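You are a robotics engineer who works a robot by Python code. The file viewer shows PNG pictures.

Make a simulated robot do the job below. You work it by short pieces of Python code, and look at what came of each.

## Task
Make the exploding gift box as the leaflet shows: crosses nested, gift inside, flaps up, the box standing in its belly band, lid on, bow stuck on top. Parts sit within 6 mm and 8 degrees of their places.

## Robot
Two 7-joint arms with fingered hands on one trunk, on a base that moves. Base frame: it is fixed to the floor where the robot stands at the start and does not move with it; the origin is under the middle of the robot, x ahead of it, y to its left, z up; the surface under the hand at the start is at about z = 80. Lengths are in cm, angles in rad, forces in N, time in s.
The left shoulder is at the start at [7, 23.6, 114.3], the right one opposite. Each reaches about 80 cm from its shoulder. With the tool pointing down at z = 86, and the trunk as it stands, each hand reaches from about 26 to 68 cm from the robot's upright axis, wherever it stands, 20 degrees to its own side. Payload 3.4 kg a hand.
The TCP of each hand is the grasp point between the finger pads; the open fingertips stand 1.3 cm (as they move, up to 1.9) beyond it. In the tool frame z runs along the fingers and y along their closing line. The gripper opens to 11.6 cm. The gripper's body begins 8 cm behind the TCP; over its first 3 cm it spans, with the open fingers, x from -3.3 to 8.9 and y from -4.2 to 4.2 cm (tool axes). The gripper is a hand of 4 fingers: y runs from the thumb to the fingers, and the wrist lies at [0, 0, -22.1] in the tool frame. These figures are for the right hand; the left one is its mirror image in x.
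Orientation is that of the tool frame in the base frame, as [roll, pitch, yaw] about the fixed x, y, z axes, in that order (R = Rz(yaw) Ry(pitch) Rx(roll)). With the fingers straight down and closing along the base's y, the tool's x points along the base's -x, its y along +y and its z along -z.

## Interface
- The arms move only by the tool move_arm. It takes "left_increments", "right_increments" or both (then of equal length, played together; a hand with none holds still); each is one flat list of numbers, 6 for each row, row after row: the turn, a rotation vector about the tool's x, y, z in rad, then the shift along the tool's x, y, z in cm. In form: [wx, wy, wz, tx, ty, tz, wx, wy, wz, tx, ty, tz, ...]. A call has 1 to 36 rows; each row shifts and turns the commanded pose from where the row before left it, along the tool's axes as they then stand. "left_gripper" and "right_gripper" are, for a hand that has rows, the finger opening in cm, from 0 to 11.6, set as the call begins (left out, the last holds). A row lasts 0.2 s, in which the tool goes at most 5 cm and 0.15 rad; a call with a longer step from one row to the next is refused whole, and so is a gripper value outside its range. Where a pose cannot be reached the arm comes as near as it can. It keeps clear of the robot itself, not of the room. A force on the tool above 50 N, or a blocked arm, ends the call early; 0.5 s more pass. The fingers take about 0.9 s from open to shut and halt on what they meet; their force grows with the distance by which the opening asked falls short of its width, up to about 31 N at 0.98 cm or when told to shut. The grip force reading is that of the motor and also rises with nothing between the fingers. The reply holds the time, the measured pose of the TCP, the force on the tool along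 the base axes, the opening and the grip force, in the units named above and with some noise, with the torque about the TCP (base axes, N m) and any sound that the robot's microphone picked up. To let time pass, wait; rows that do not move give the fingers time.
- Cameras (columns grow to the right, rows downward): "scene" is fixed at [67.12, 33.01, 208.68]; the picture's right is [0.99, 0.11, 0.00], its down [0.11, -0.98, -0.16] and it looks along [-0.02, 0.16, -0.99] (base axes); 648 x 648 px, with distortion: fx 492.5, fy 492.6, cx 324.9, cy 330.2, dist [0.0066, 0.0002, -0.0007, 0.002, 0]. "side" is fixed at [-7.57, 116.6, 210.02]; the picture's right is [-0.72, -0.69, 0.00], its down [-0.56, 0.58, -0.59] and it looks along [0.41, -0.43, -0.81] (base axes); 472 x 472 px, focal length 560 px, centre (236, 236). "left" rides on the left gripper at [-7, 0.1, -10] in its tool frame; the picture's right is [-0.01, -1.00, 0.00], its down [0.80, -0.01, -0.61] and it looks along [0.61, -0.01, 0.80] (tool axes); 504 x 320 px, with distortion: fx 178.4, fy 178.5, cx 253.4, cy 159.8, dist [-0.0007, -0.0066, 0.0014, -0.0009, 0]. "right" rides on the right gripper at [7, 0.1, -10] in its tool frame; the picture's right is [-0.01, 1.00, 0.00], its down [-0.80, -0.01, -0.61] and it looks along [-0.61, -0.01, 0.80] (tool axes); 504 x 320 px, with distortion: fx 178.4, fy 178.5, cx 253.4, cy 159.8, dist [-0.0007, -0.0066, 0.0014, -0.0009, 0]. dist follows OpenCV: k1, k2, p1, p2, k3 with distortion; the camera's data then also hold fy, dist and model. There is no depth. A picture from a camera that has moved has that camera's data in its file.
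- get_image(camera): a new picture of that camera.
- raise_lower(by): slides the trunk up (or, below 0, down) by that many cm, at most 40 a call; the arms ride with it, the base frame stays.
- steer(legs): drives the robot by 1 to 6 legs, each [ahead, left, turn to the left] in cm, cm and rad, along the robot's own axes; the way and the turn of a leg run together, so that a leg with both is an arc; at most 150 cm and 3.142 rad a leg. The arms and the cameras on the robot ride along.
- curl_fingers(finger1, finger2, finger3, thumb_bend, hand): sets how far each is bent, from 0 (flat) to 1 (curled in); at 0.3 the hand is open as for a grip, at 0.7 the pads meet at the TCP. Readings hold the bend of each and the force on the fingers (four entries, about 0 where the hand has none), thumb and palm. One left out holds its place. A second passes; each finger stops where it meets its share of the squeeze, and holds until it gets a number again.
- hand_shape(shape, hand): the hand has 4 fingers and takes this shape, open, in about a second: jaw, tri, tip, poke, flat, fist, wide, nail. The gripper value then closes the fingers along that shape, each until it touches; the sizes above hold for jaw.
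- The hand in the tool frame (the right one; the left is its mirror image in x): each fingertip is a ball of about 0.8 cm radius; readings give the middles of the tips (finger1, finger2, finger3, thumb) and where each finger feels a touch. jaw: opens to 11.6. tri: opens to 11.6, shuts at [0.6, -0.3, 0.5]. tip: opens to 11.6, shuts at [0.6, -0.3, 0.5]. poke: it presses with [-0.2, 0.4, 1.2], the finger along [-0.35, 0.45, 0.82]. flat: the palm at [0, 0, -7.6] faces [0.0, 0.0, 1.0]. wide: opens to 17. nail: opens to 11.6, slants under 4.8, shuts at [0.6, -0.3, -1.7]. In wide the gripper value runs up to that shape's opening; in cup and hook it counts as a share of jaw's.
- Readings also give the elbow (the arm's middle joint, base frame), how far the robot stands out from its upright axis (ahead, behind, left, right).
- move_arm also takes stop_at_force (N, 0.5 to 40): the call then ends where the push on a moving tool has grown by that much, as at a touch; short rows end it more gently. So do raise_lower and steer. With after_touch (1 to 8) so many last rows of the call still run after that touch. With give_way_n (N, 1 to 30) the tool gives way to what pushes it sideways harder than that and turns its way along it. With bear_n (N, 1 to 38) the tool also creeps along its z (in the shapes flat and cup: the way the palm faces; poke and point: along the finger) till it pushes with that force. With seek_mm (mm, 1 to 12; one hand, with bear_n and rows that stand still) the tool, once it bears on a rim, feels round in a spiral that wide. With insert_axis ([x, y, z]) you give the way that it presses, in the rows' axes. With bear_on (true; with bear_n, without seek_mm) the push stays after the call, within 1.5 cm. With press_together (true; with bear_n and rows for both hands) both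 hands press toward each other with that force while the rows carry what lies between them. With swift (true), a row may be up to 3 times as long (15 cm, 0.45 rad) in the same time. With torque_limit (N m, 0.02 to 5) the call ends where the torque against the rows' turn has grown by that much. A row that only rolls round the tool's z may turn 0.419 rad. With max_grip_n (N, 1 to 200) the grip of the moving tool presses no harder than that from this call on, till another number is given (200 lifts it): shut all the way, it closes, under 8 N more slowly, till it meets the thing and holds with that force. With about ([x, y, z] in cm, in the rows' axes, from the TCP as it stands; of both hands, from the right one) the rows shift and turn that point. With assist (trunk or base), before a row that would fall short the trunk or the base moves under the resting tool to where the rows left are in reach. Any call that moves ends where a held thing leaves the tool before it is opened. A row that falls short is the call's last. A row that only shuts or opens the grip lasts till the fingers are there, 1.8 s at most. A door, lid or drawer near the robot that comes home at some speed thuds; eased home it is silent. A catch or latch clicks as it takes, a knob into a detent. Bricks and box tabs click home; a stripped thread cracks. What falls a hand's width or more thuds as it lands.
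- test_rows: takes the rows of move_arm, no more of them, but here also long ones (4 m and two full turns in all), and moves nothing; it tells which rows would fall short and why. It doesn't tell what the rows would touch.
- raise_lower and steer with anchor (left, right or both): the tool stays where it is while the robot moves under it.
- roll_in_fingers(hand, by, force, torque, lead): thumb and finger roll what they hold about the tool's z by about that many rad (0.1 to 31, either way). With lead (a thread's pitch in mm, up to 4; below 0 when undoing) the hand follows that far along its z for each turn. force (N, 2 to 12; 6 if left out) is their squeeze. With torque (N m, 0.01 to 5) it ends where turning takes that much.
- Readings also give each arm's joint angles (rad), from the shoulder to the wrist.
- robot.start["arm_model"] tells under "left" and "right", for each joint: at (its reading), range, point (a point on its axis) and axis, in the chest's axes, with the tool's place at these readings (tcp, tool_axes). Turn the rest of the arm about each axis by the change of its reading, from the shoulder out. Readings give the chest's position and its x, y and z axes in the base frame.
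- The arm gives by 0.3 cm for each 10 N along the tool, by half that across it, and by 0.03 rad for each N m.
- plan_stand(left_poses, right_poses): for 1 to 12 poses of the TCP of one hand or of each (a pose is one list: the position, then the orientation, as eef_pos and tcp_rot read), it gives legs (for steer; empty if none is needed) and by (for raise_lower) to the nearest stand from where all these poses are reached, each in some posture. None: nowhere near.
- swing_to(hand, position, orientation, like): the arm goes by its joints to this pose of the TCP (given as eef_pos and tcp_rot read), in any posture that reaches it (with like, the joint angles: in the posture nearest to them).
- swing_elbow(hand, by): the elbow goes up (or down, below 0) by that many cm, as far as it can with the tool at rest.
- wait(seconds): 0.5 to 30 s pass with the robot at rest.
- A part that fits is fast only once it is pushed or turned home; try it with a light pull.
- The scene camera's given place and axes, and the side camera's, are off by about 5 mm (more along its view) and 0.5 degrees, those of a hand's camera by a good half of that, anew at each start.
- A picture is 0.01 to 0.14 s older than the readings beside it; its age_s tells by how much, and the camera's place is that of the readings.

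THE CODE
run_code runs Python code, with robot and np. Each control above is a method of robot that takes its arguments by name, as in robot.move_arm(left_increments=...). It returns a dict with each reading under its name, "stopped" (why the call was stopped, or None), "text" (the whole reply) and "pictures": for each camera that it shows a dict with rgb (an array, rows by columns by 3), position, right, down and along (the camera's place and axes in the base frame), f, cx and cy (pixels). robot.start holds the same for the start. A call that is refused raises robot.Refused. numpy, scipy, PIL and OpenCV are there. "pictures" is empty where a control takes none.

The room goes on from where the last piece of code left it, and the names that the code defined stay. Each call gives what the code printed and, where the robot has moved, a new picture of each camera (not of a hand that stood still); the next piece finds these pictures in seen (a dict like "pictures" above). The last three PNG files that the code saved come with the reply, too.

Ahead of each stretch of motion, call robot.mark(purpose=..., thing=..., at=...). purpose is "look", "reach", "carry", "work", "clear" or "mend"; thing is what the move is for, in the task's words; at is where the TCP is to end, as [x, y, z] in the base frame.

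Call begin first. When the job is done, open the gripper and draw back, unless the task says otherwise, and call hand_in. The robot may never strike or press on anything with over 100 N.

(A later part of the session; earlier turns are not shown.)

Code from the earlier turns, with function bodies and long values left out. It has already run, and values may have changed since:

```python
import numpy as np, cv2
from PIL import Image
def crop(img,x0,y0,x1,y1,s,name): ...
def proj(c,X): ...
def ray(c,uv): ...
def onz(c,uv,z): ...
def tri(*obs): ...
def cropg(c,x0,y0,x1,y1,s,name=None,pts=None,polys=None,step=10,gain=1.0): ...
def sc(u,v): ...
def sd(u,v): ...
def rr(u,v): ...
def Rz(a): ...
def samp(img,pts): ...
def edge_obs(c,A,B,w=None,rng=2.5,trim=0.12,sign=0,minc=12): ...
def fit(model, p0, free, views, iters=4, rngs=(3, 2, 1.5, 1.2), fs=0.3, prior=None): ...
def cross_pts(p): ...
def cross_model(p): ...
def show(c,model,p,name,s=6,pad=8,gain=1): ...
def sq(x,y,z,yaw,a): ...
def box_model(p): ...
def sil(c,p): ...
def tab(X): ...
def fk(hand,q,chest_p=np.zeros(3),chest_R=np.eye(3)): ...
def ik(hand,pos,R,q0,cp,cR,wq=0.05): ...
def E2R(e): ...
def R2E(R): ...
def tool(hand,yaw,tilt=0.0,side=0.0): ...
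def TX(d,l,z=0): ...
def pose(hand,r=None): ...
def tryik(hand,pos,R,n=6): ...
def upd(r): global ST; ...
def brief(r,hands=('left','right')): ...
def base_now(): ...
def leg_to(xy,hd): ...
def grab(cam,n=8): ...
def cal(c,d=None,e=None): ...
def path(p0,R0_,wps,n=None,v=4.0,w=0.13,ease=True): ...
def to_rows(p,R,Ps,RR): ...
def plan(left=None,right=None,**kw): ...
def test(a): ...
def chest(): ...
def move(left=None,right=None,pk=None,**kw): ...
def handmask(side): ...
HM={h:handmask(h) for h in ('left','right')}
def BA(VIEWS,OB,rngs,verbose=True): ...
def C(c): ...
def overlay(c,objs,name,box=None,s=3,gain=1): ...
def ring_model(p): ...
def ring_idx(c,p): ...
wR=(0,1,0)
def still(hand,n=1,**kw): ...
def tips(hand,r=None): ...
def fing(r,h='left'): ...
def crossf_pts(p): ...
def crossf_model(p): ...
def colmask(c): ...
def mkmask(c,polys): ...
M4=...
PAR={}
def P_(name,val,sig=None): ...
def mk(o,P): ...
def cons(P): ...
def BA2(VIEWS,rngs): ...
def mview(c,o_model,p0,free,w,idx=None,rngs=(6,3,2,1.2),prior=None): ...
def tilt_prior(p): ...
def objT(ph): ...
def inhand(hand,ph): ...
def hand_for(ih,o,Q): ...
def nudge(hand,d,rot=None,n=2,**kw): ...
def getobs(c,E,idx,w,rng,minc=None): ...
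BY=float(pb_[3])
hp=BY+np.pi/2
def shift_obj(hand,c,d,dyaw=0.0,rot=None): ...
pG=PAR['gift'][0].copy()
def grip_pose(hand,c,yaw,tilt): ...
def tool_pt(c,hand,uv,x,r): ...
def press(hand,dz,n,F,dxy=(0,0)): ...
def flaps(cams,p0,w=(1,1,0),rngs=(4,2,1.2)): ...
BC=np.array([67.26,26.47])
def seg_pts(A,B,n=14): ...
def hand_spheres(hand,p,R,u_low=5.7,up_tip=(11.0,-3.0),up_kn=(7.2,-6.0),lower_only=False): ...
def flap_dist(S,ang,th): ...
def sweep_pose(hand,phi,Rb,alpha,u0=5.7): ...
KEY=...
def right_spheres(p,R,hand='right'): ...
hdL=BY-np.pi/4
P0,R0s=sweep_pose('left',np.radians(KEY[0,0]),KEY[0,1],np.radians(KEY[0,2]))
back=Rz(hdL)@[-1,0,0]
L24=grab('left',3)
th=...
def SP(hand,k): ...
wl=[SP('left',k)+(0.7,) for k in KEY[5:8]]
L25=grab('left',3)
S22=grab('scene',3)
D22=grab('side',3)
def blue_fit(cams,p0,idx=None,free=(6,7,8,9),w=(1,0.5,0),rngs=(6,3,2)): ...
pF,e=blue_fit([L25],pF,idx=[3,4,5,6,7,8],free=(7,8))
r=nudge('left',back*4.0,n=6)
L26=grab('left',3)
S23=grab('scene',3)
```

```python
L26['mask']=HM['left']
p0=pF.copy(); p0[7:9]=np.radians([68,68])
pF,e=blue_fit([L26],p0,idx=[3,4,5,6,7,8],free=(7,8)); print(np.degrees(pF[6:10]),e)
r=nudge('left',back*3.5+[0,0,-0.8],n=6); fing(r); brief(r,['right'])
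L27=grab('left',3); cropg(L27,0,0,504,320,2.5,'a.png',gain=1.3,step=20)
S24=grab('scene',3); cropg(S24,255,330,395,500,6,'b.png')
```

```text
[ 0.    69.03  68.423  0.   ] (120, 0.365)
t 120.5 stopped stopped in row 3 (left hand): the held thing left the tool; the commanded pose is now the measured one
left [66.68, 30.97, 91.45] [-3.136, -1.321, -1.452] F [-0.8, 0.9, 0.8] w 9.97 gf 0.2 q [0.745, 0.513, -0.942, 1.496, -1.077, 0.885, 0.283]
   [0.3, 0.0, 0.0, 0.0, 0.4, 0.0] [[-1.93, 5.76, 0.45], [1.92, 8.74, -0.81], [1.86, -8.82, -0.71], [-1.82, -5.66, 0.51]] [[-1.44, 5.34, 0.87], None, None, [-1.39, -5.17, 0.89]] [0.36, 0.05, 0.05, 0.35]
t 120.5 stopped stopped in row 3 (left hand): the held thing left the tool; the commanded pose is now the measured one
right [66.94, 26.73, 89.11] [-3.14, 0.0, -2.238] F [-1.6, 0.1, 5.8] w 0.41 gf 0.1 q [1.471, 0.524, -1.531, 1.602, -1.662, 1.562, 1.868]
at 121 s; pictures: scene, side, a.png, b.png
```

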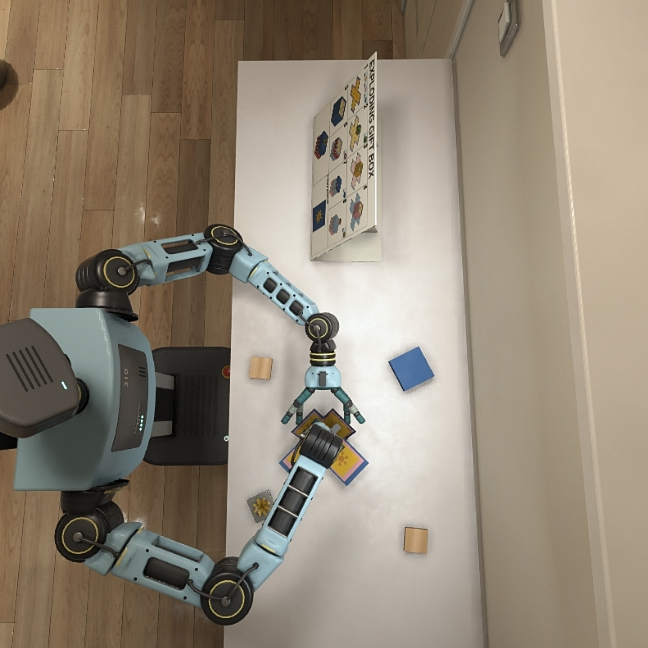

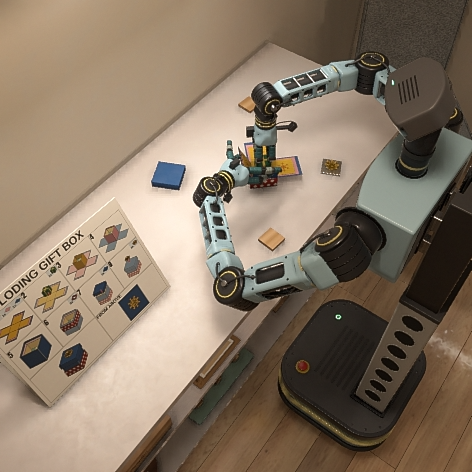

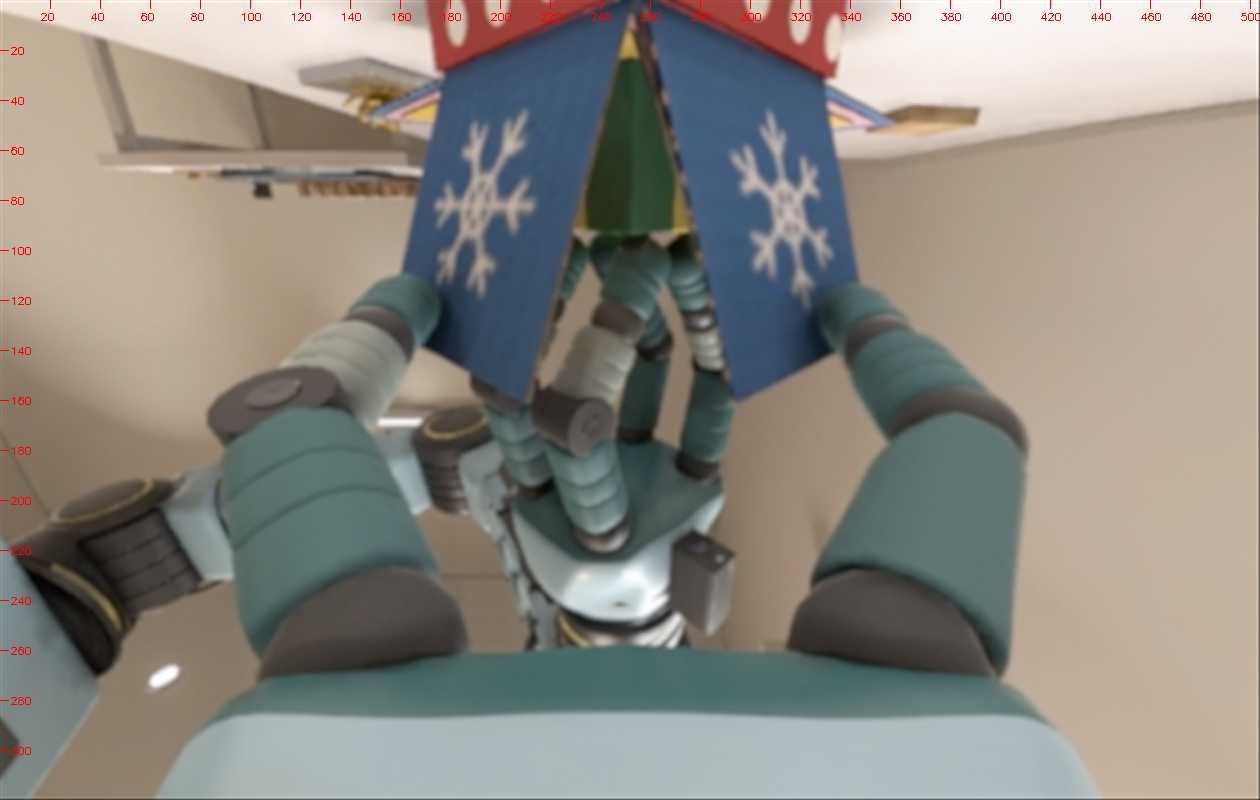

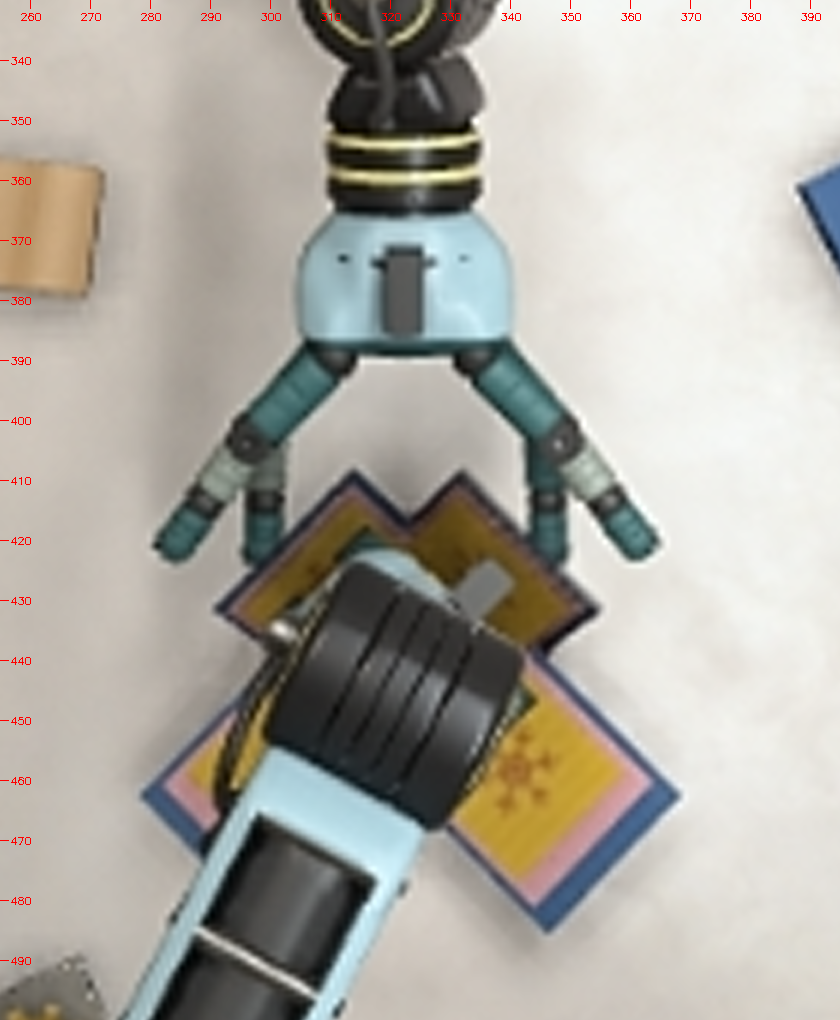

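```python
p,R=pose('left')
wl=[(p+back*1.2+[0,0,-0.5],R,0.6),(p+back*3.0+[0,0,-1.5],R,0.6)]
r=move(wl,left_gripper=11.6); fing(r); brief(r,['right'])
L27=grab('left',3); cropg(L27,0,0,504,320,2.5,'a.png',gain=1.3,step=20)
S24=grab('scene',3); cropg(S24,255,330,395,500,6,'b.png')
```

```text
t 123.2 stopped None
left [66.3, 33.95, 89.98] [-3.134, -1.326, -1.454] F [0.0, -0.3, -0.1] w 11.57 gf 0.1 q [0.7, 0.564, -0.906, 1.484, -1.031, 0.934, 0.206]
   [0.0, 0.0, 0.0, 0.0, 0.0, 0.0] [[-1.92, 6.64, 0.49], [1.96, 6.75, 0.54], [1.83, -6.56, 0.46], [-1.87, -6.59, 0.49]] None [0.3, 0.29, 0.3, 0.28]
t 123.2 stopped None
right [66.98, 26.72, 89.11] [-3.138, -0.001, -2.24] F [1.0, 0.6, 6.0] w 0.36 gf 0.0 q [1.471, 0.522, -1.531, 1.602, -1.663, 1.564, 1.869]
at 123 s; pictures: scene, left, side, a.png, b.png
```

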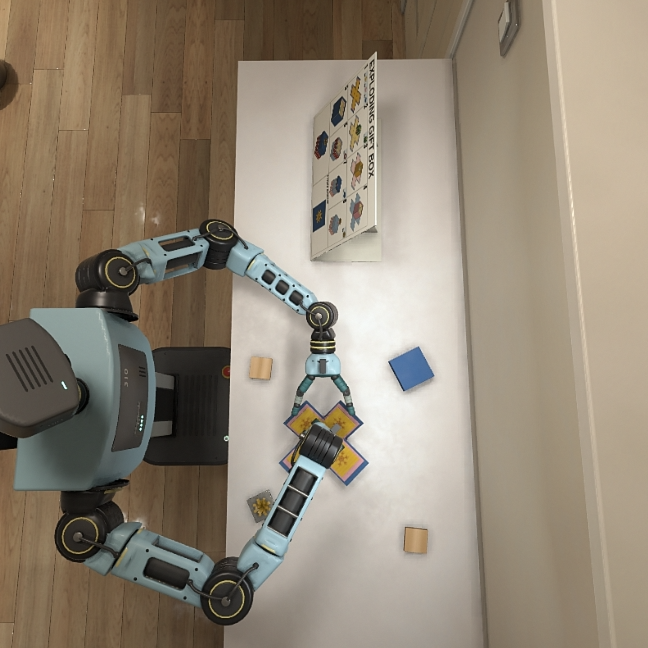

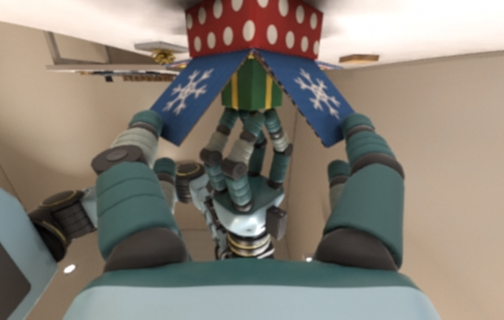

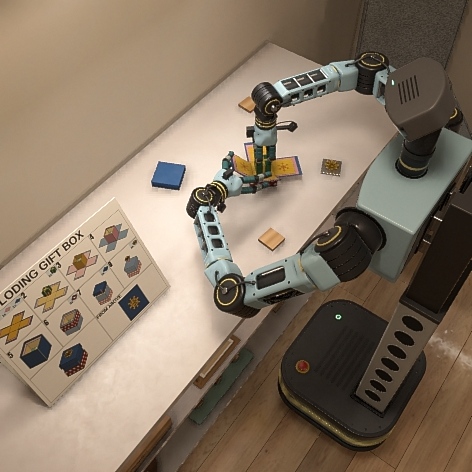

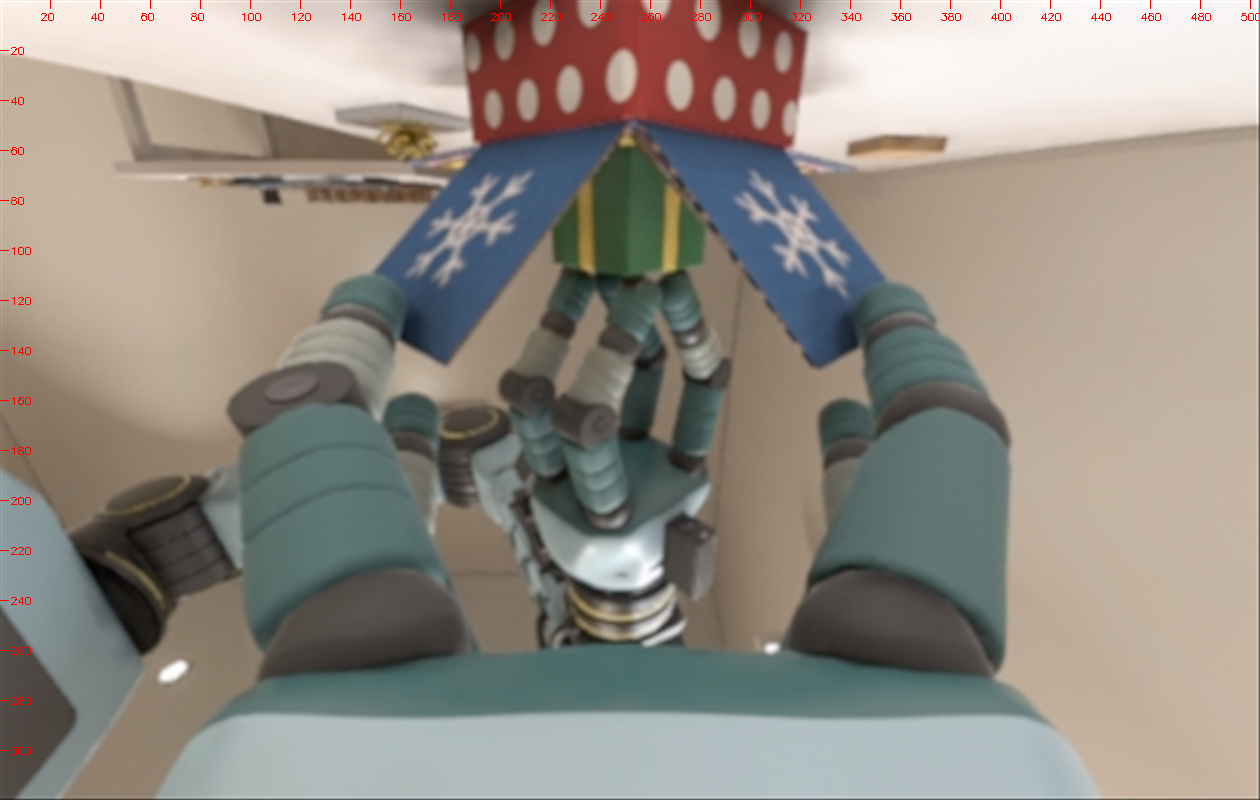

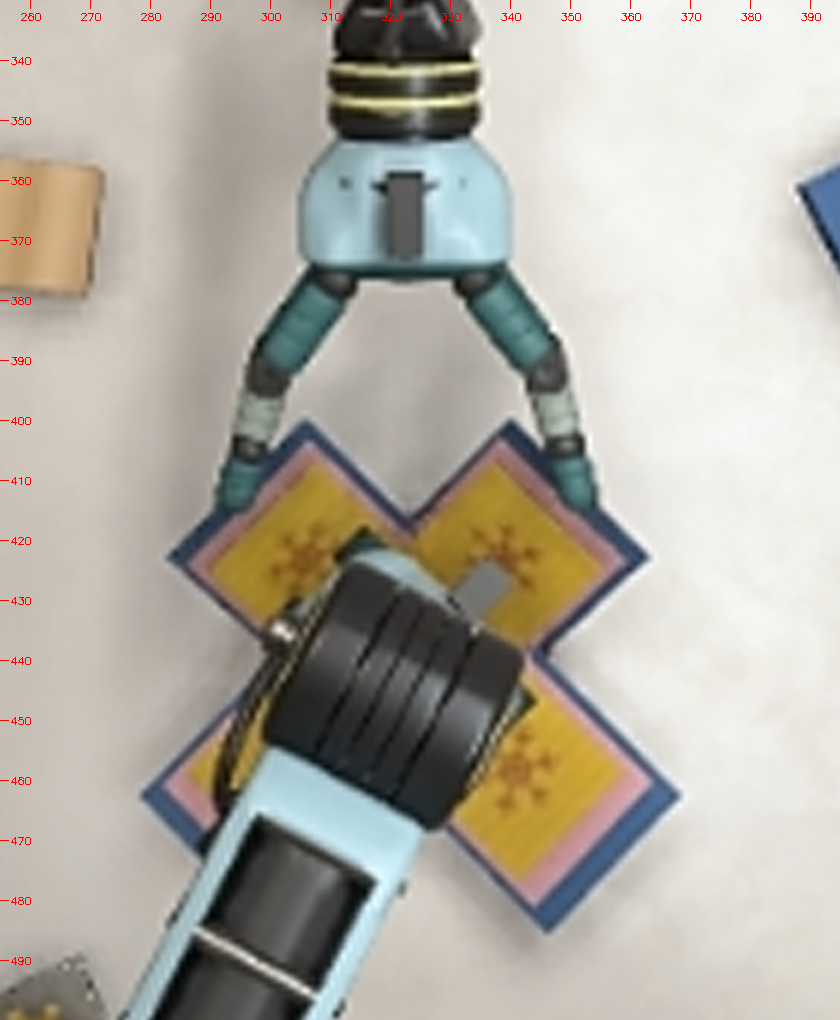

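```python
L27['mask']=HM['left']; mkmask(S24,[[[288,380],[303,380],[300,418],[288,418]],[[343,380],[358,380],[358,418],[345,418]],[[308,415],[345,420],[347,448],[325,475],[300,520],[270,500],[288,450]]])
p0=pF.copy(); p0[7:9]=np.radians([44,44])
print(blue_fit([L27],p0,idx=[3,4,5,6,7,8],free=(7,8)))
pF,e=blue_fit([S24],p0,idx=None,free=(0,1,3,7,8),rngs=(3,1.5,1)); print(pF,np.degrees(pF[6:10]),e)
T=tips('left'); S=np.c_[T[[0,3]],[0.85,0.85]]
print(T, flap_dist(S,BY+np.pi,pF[8]),flap_dist(S,BY+np.pi/2,pF[7]))
overlay(L27,[(crossf_model,pF)],'a.png',(120,0,400,220),4,gain=1.3)
```

```text
(array([67.26 , 26.47 , 83.58 , -0.663,  3.853, 11.755,  0.   ,  0.729,  0.746,  0.   ]), (116, 0.98))
[67.354 26.44  83.58  -0.663  3.853 11.755  0.     0.753  0.728  0.   ] [ 0.    43.133 41.735  0.   ] (139, 0.138)
[[59.716 33.118 87.986]
 [59.722 32.122 91.738]
 [72.917 33.879 91.656]
 [72.846 34.745 88.059]] (np.float64(-0.14080214167421828), np.int64(0), np.float64(7.511489808036332), np.float64(-0.6006574843633211)) (np.float64(-0.06397193260455741), np.int64(1), np.float64(7.4835818014310895), np.float64(0.6864952656675399))
at 123 s; pictures: a.png
```

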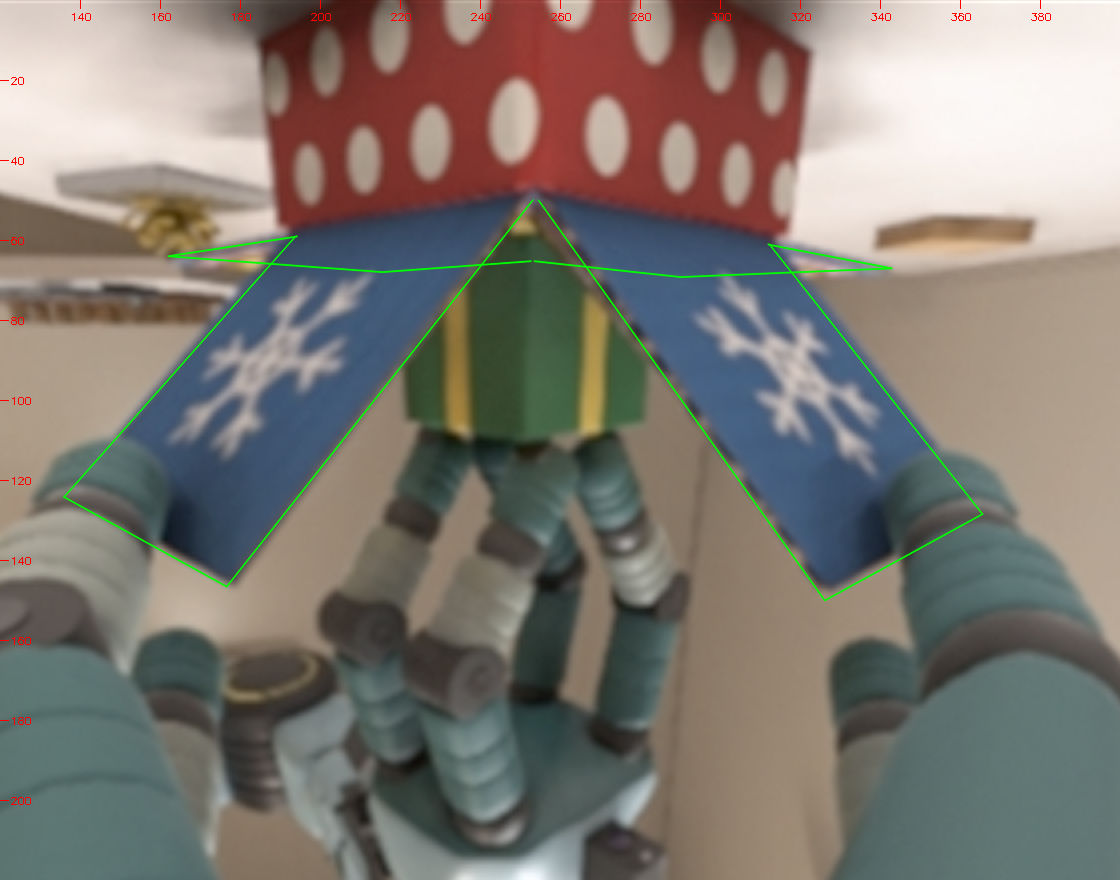

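```python
p,R=pose('left')
R70=tool('left',hdL,np.radians(70))
r=move([(p+back*0.9+[0,0,-1.7],R70)],pk=dict(v=0.5)); fing(r); brief(r,['right'])
L28=grab('left',3); L28['mask']=HM['left']; cropg(L28,0,0,504,320,2.5,'a.png',gain=1.3,step=20)
S25=grab('scene',3); S25['mask']=S24['mask']; cropg(S25,255,330,395,500,6,'b.png')
p0=pF.copy(); p0[7:9]=np.radians([37,37])
pF,e=blue_fit([S25],p0,idx=None,free=(0,1,3,7,8),rngs=(4,2,1)); print(pF,np.degrees(pF[6:10]),e)
T=tips('left'); S=np.c_[T[[0,3]],[0.85,0.85]]
print(T, flap_dist(S,BY+np.pi,pF[8]),flap_dist(S,BY+np.pi/2,pF[7]))
```

```text
t 124.7 stopped None
left [66.16, 34.75, 88.16] [3.141, -1.217, -1.446] F [0.1, 0.0, 0.8] w 11.57 gf 0.1 q [0.742, 0.599, -0.962, 1.503, -1.107, 0.93, 0.283]
   [0.1, 0.0, 0.0, 0.0, 0.0, 0.0] [[-1.92, 6.64, 0.49], [1.96, 6.75, 0.54], [1.83, -6.56, 0.46], [-1.87, -6.59, 0.49]] None [0.3, 0.29, 0.3, 0.28]
t 124.7 stopped None
right [66.96, 26.67, 89.11] [-3.139, -0.002, -2.242] F [-0.2, -0.3, 4.2] w 0.31 gf 0.1 q [1.471, 0.524, -1.531, 1.602, -1.662, 1.566, 1.869]
[67.352 26.446 83.58  -0.663  3.853 11.755  0.     0.645  0.661  0.   ] [ 0.    36.929 37.867  0.   ] (145, 0.142)
[[59.545 34.131 86.191]
 [59.609 32.737 89.813]
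 [72.802 34.506 89.716]
 [72.675 35.753 86.235]] (np.float64(1.2335543263988544), np.int64(0), np.float64(7.042115037925542), np.float64(-1.2942742631020736)) (np.float64(0.995647159326511), np.int64(1), np.float64(6.987214235195767), np.float64(1.4411481499613523))
at 125 s; pictures: scene, left, side, a.png, b.png
```

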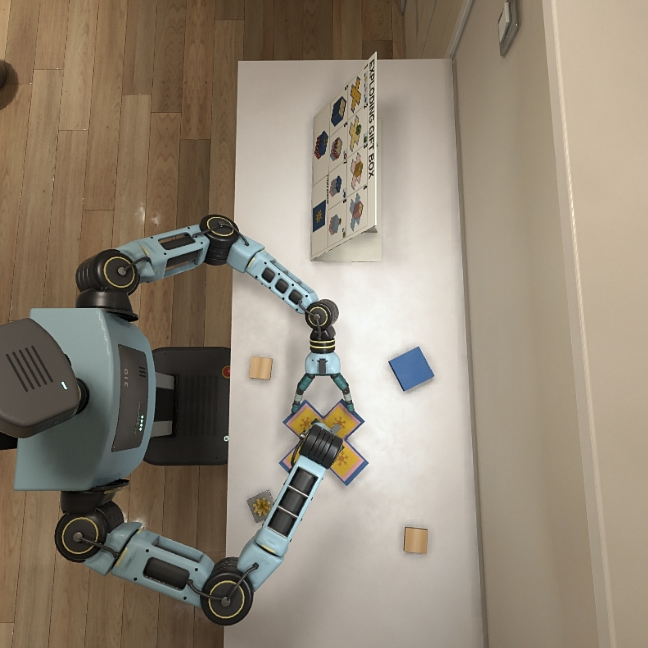

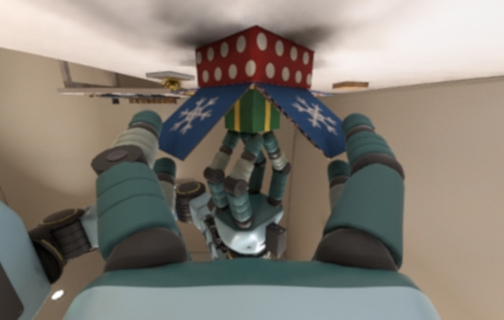

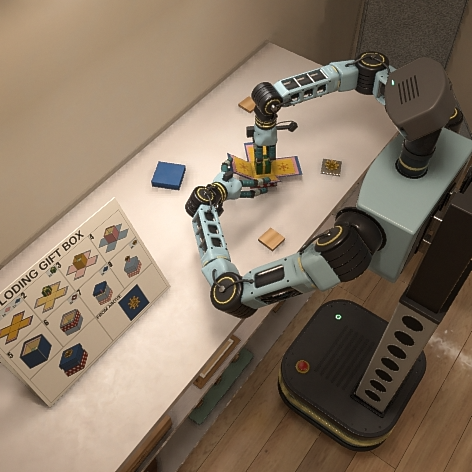

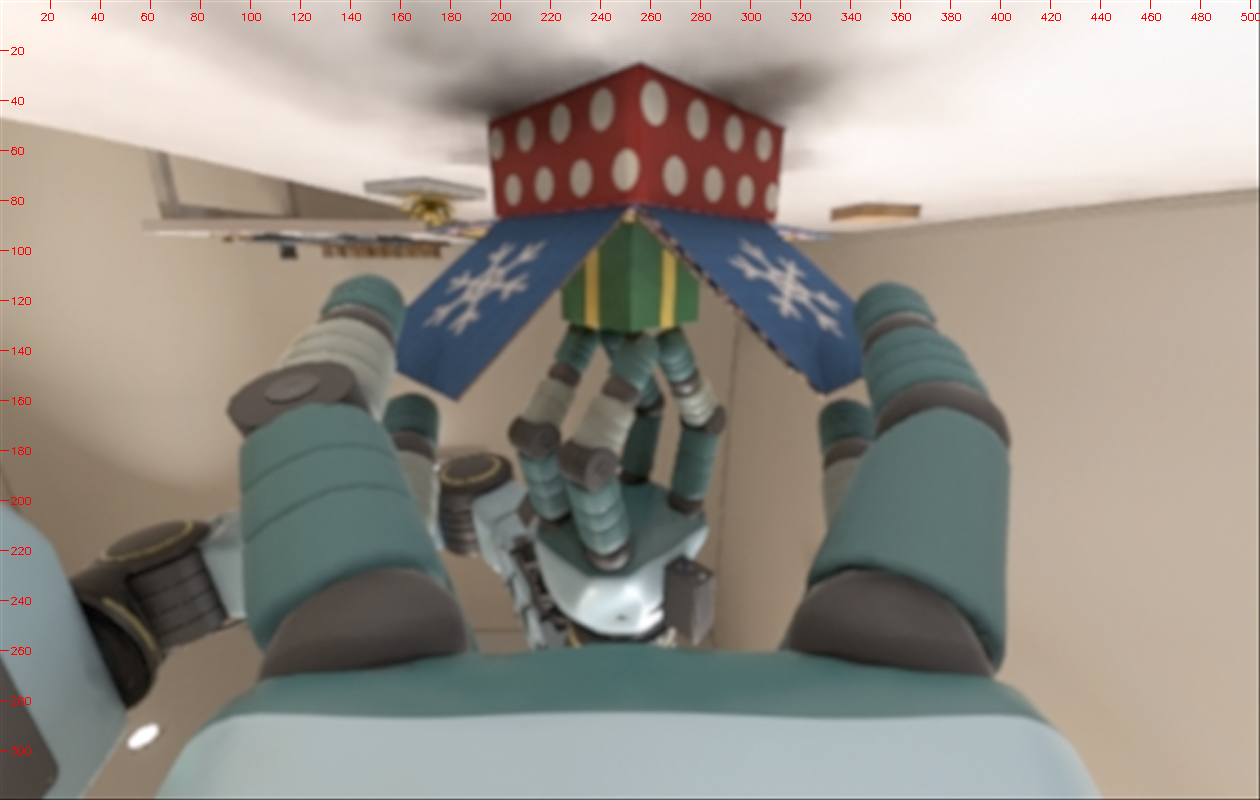

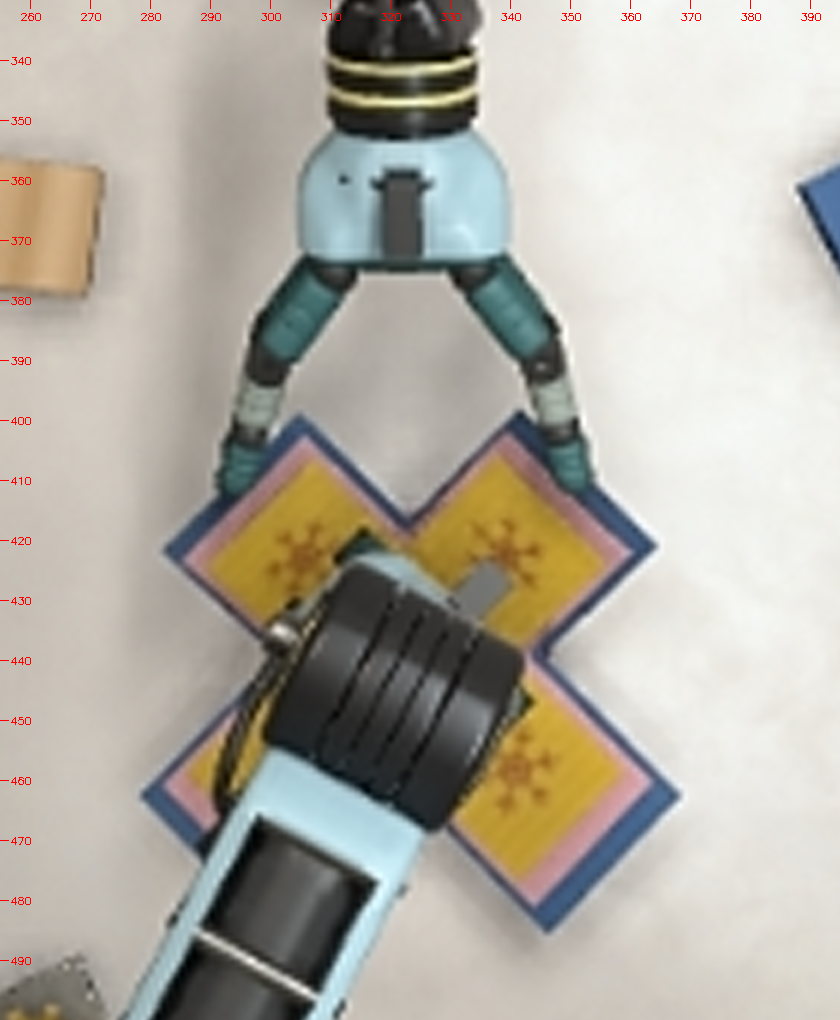

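```python
pl,Rl=pose('left'); pr_,Rr_=pose('right')
hdR=BY+3*np.pi/4; backR=Rz(hdR)@[-1,0,0]
BC=np.array([67.30,26.45])
P0r,R0r=SP('right',KEY[0]); GT=np.array([67.08,26.55])
RvL=tool('left',BY,0.0)
wl1=[(pl+back*3.5+[0,0,0.3],Rl,1.5),(pl+back*5+[0,0,6],tool('left',hdL+0.25,0.75),3)]
wr1=[(pr_+[0,0,3.5],Rr_,1.5),(np.r_[BC,93]+backR*9,tool('right',hp+0.4,0.45),3)]
a=plan(wl1,wr1); res=robot.test_rows(**a); print(res['text'])
robot.mark(purpose='reach',thing='flaps',at=[float(x) for x in P0r])
if 'every row' in res['text']:
    r=move(wl1,wr1)
    S26=grab('scene',3); cropg(S26,255,330,395,500,6,'b.png')
    r=upd(robot.curl_fingers(hand='right',finger1=0.36,finger2=0.05,finger3=0.05,thumb_bend=0.36)); fing(r,'right')
    wl2=[(np.r_[GT,95]+back*2.5,tool('left',BY-0.1,0.15),3),(np.r_[GT,91.0],RvL,2)]
    wr2=[(P0r+7.5*backR+[0,0,4.5],R0r,3),(P0r+4.5*backR+[0,0,1.0],R0r,2.0)]
    print(robot.test_rows(**plan(wl2,wr2))['text'])
```

```text
every row is in reach
left fingertips at the last pose, as now bent (base frame): [[59.1, 38.4, 92.6], [60.0, 35.8, 95.2], [72.4, 40.7, 95.2], [71.4, 43.1, 92.6]]
right fingertips at the last pose, as now bent (base frame): [[67.2, 16.2, 91.5], [67.9, 19.5, 93.2], [69.8, 19.0, 93.3], [69.0, 15.8, 91.5]]
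t 127.7 stopped None
left [65.69, 39.74, 94.28] [-3.139, -0.755, -1.204] F [0.5, 0.0, 0.1] w 11.57 gf 0.0 q [1.105, 0.808, -1.131, 1.868, -1.571, 1.04, 1.157]
right [68.5, 17.24, 92.8] [3.141, 0.453, -1.83] F [-0.5, -0.1, -0.8] w 0.31 gf 0.1 q [1.325, 1.093, -1.321, 1.871, -1.475, 1.218, 1.114]
   [0.1, 0.0, 0.1, 0.0, 0.0, 0.0] [[1.91, 5.64, 0.47], [-1.94, 6.88, 0.16], [-1.92, -6.78, 0.19], [1.82, -5.75, 0.44]] None [0.37, 0.27, 0.29, 0.36]
every row is in reach
left fingertips at the last pose, as now bent (base frame): [[61.5, 22.6, 90.4], [64.4, 20.2, 90.4], [72.6, 30.7, 90.5], [69.7, 33.0, 90.4]]
right fingertips at the last pose, as now bent (base frame): [[63.3, 12.3, 82.3], [61.8, 14.1, 85.5], [75.4, 15.8, 85.5], [74.5, 13.7, 82.3]]
at 129 s; pictures: scene, right, left, side, b.png
```

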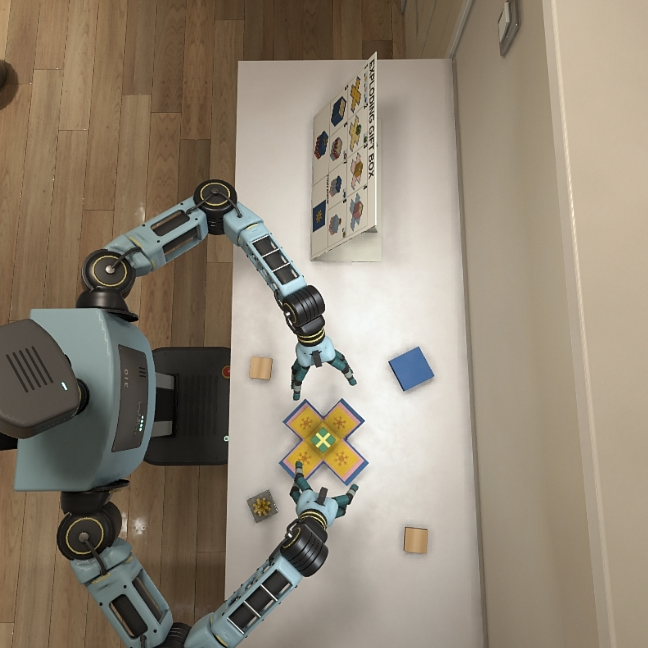

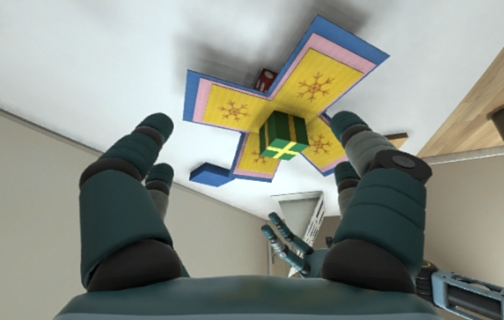

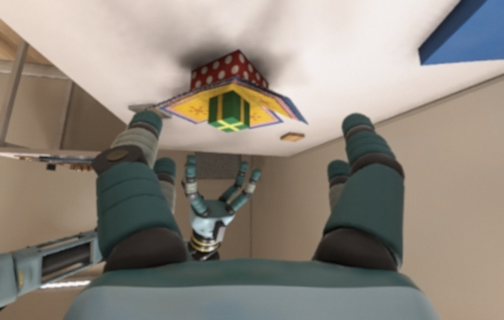

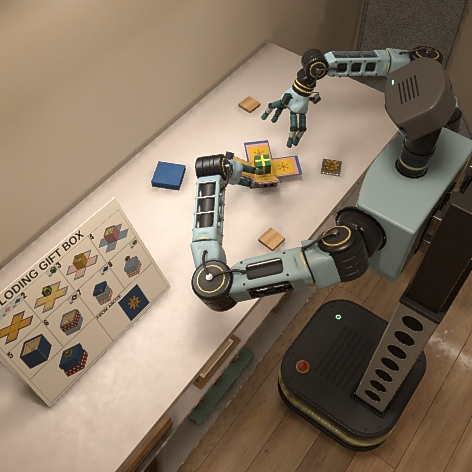

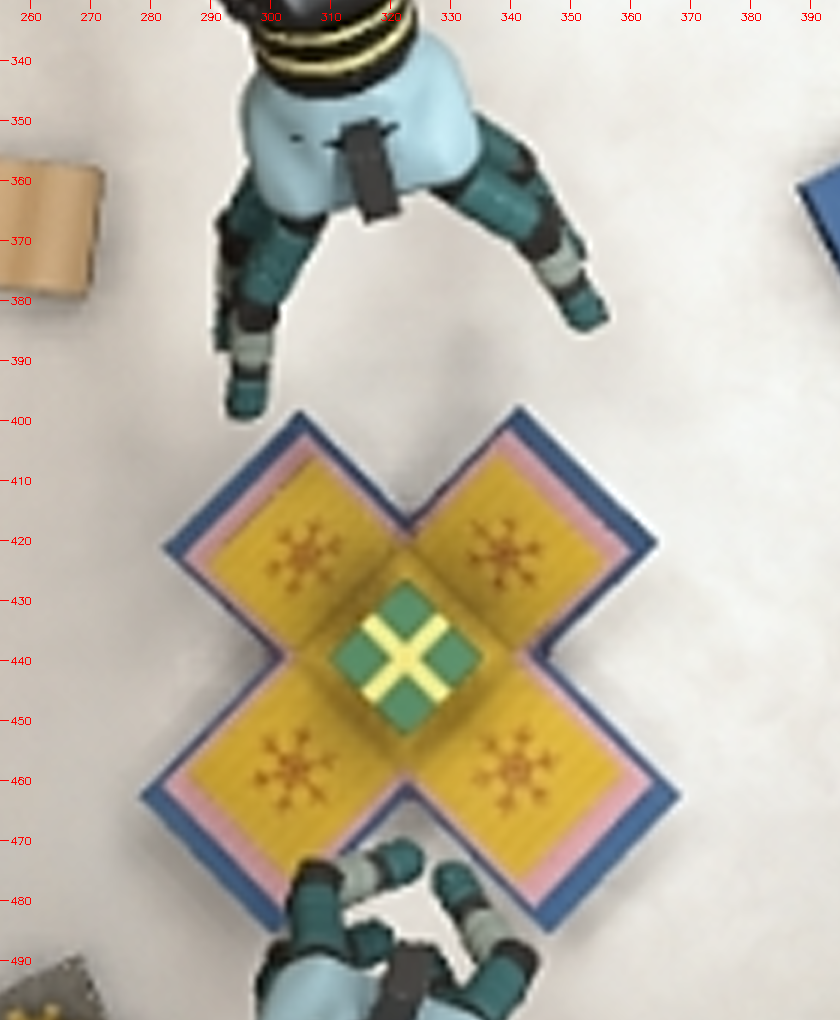

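```python
mkmask(S26,[[[298,468],[345,468],[350,500],[295,500]]])
pF,e=blue_fit([S26],pF,idx=None,free=(0,1,3,7,8),rngs=(2,1.5,1)); print(pF,np.degrees(pF[6:10]),e)
p0=np.r_[67.1,26.5,87.75,hp,pG[4:6]]
pg,e=mview([S26],box_model,p0,[0,1,3],(1,0,0),idx=[0,1,2,3],rngs=(2,1.5,1)); print(pg,e)
GT=pg[:2].copy(); BC=pF[:2].copy(); P0r,R0r=SP('right',KEY[0])
wl2=[(np.r_[GT,95]+back*2.5,tool('left',BY-0.1,0.15),3),(np.r_[GT,90.2],RvL,2)]
wr2=[(P0r+7.5*backR+[0,0,4.5],R0r,3),(P0r+4.5*backR+[0,0,1.0],R0r,2.0)]
r=move(wl2,wr2,left_gripper=0.3); fing(r); fing(r,'right'); print(tips('left'),tips('right'))
L29=grab('left',3); overlay(L29,[(box_model,pg)],'a.png',(120,40,390,260),4,gain=1.3)
```

```text
[67.34  26.403 83.58  -0.659  3.853 11.755  0.     0.612  0.648  0.   ] [ 0.    35.046 37.132  0.   ] (211, 0.167)
[67.164 26.547 87.75   0.955  2.153  3.922] (48, 0.45)
t 132.4 stopped None
left [67.09, 26.53, 90.14] [3.139, 0.003, -0.662] F [-0.1, 0.7, -0.1] w 2.31 gf 0.1 q [1.447, -0.145, -1.44, 0.993, -1.752, 1.627, 1.911]
right [68.84, 13.71, 84.11] [3.133, 0.94, -1.454] F [0.4, 0.2, -0.5] w 9.89 gf 0.2 q [0.944, 1.047, -1.216, 1.36, -0.841, 1.19, -0.044]
   [0.0, 0.0, 0.0, 0.1, 0.1, 0.1] [[-1.95, 2.4, 0.53], [1.92, 2.42, 0.52], [1.95, -1.8, 0.47], [-1.8, -1.89, 0.45]] None [0.59, 0.59, 0.63, 0.63]
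   [0.0, 0.0, 0.0, 0.0, 0.0, 0.1] [[1.95, 5.7, 0.44], [-1.88, 8.85, -0.77], [-1.87, -8.84, -0.75], [1.82, -5.75, 0.44]] None [0.36, 0.05, 0.05, 0.36]
[[64.075 25.836 89.622]
 [67.115 23.441 89.621]
 [69.733 26.751 89.659]
 [66.83  29.127 89.691]] [[63.273 12.217 82.305]
 [60.008 13.102 86.127]
 [77.561 15.296 86.018]
 [74.626 13.706 82.352]]
at 132 s; pictures: scene, right, left, side, a.png
```

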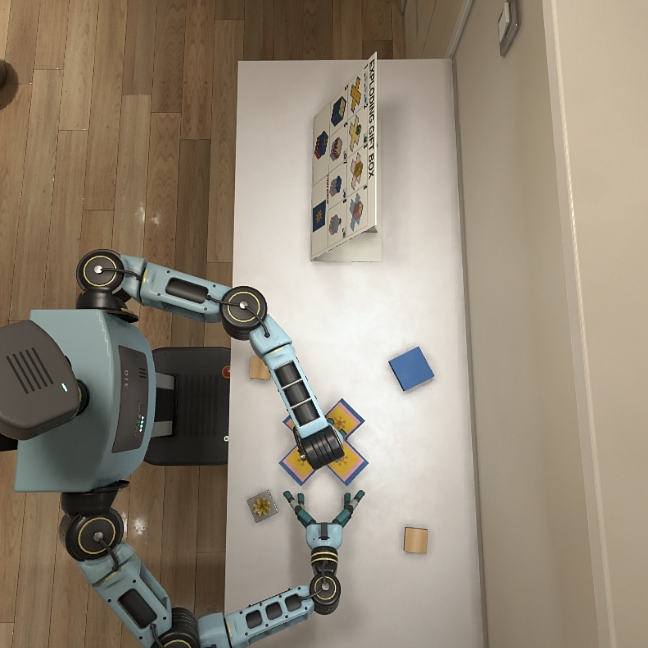

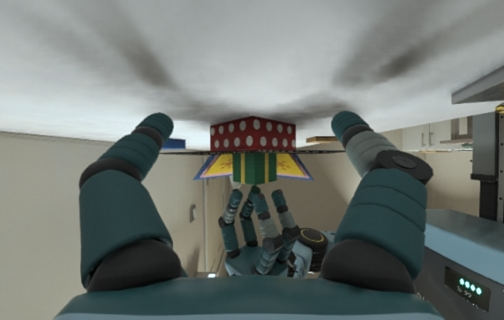

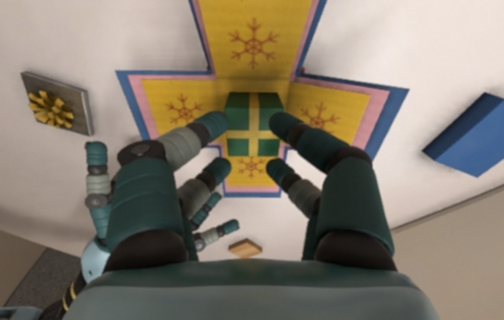

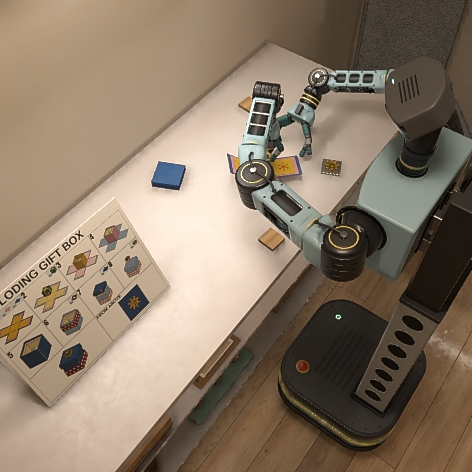

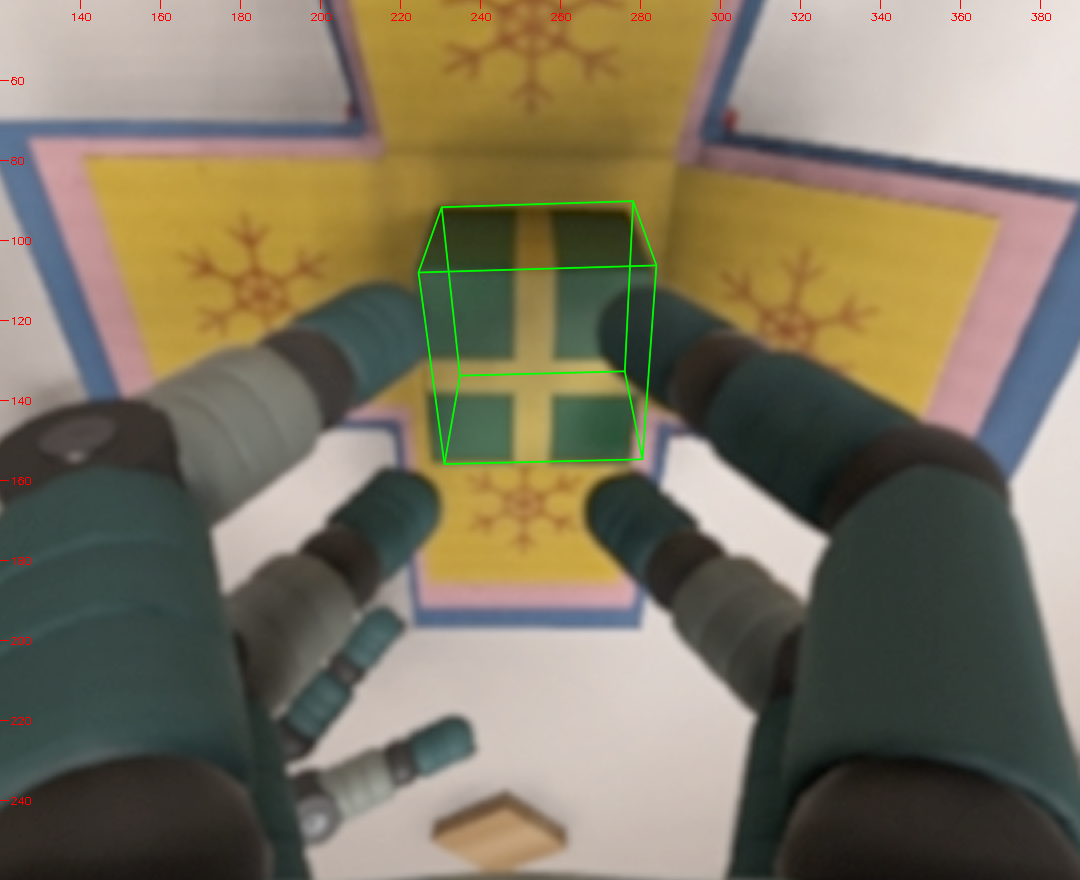

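```python
R16=grab('right',4); R16['mask']=HM['right']
def edgesv(p):
    x,y,z,yaw,a,h=p[:6]; t=sq(x,y,z,yaw,a); b=sq(x,y,z-h,yaw,a)
    return [(b[i],b[(i+1)%4]) for i in range(4)]+[(t[i],b[i]) for i in range(4)]
pbn=np.r_[67.33,26.49,83.48,BY,4.21,3.39]
print('L24',mview([L24],edgesv,pbn,[0,1,2,4],wR,idx=[1,2,5,7],rngs=(3,2,1.2)))
print('R16',mview([R16],edgesv,pbn,[0,1,2,4],wR,idx=[0,3,5,7],rngs=(3,2,1.2)))
print('L28',mview([L28],edgesv,pbn,[0,1,2,4],wR,idx=[1,2,5,7],rngs=(3,2,1.2)))
print('both',mview([L28,R16],edgesv,pbn,[0,1,2,3,4],wR,idx=lambda c,p:[1,2,5,7] if c['name']=='left' else [0,3,5,7],rngs=(3,2,1.2)))
mkmask(L29,M4)
pL,e=mview([L29],crossf_model,pF,[0,1,2,7,8],(1,1,0),rngs=(2,1.5,1.2)); print(pL,e)
a=overlay(L29,[(crossf_model,pL),(lambda p:ring_model(p)[:4],np.r_[pbn,0.1])],None,(190,50,230,90),14,gain=1.5); b=overlay(L29,[(crossf_model,pL),(lambda p:ring_model(p)[:4],np.r_[pbn,0.1])],None,(282,50,322,90),14,gain=1.5)
a2=cropg(L29,190,50,230,90,14,gain=1.5); b2=cropg(L29,282,50,322,90,14,gain=1.5)
Image.fromarray(np.vstack([np.hstack([a,b]),np.hstack([a2,b2])])).save('a.png')
cropg(R16,190,100,320,200,9,'b.png',gain=1.5)
```

```text
L24 (array([ 48.836, 180.996, 113.457,  -0.663,  -7.428,   3.39 ]), (59, 0.057))
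R16 (array([69.73 ,  5.842, 87.045, -0.663,  0.656,  3.39 ]), (88, 0.068))
L28 (array([  47729.808, -350312.3  , -118339.261,      -0.663,   20468.872,       3.39 ]), (45, 0.029))
both (array([67.404, 26.604, 83.428, -0.648,  4.177,  3.39 ]), (191, 0.173))
[67.26  26.426 83.416 -0.659  3.853 11.755  0.     0.668  0.723  0.   ] (172, 0.166)
at 133 s; pictures: a.png, b.png
```

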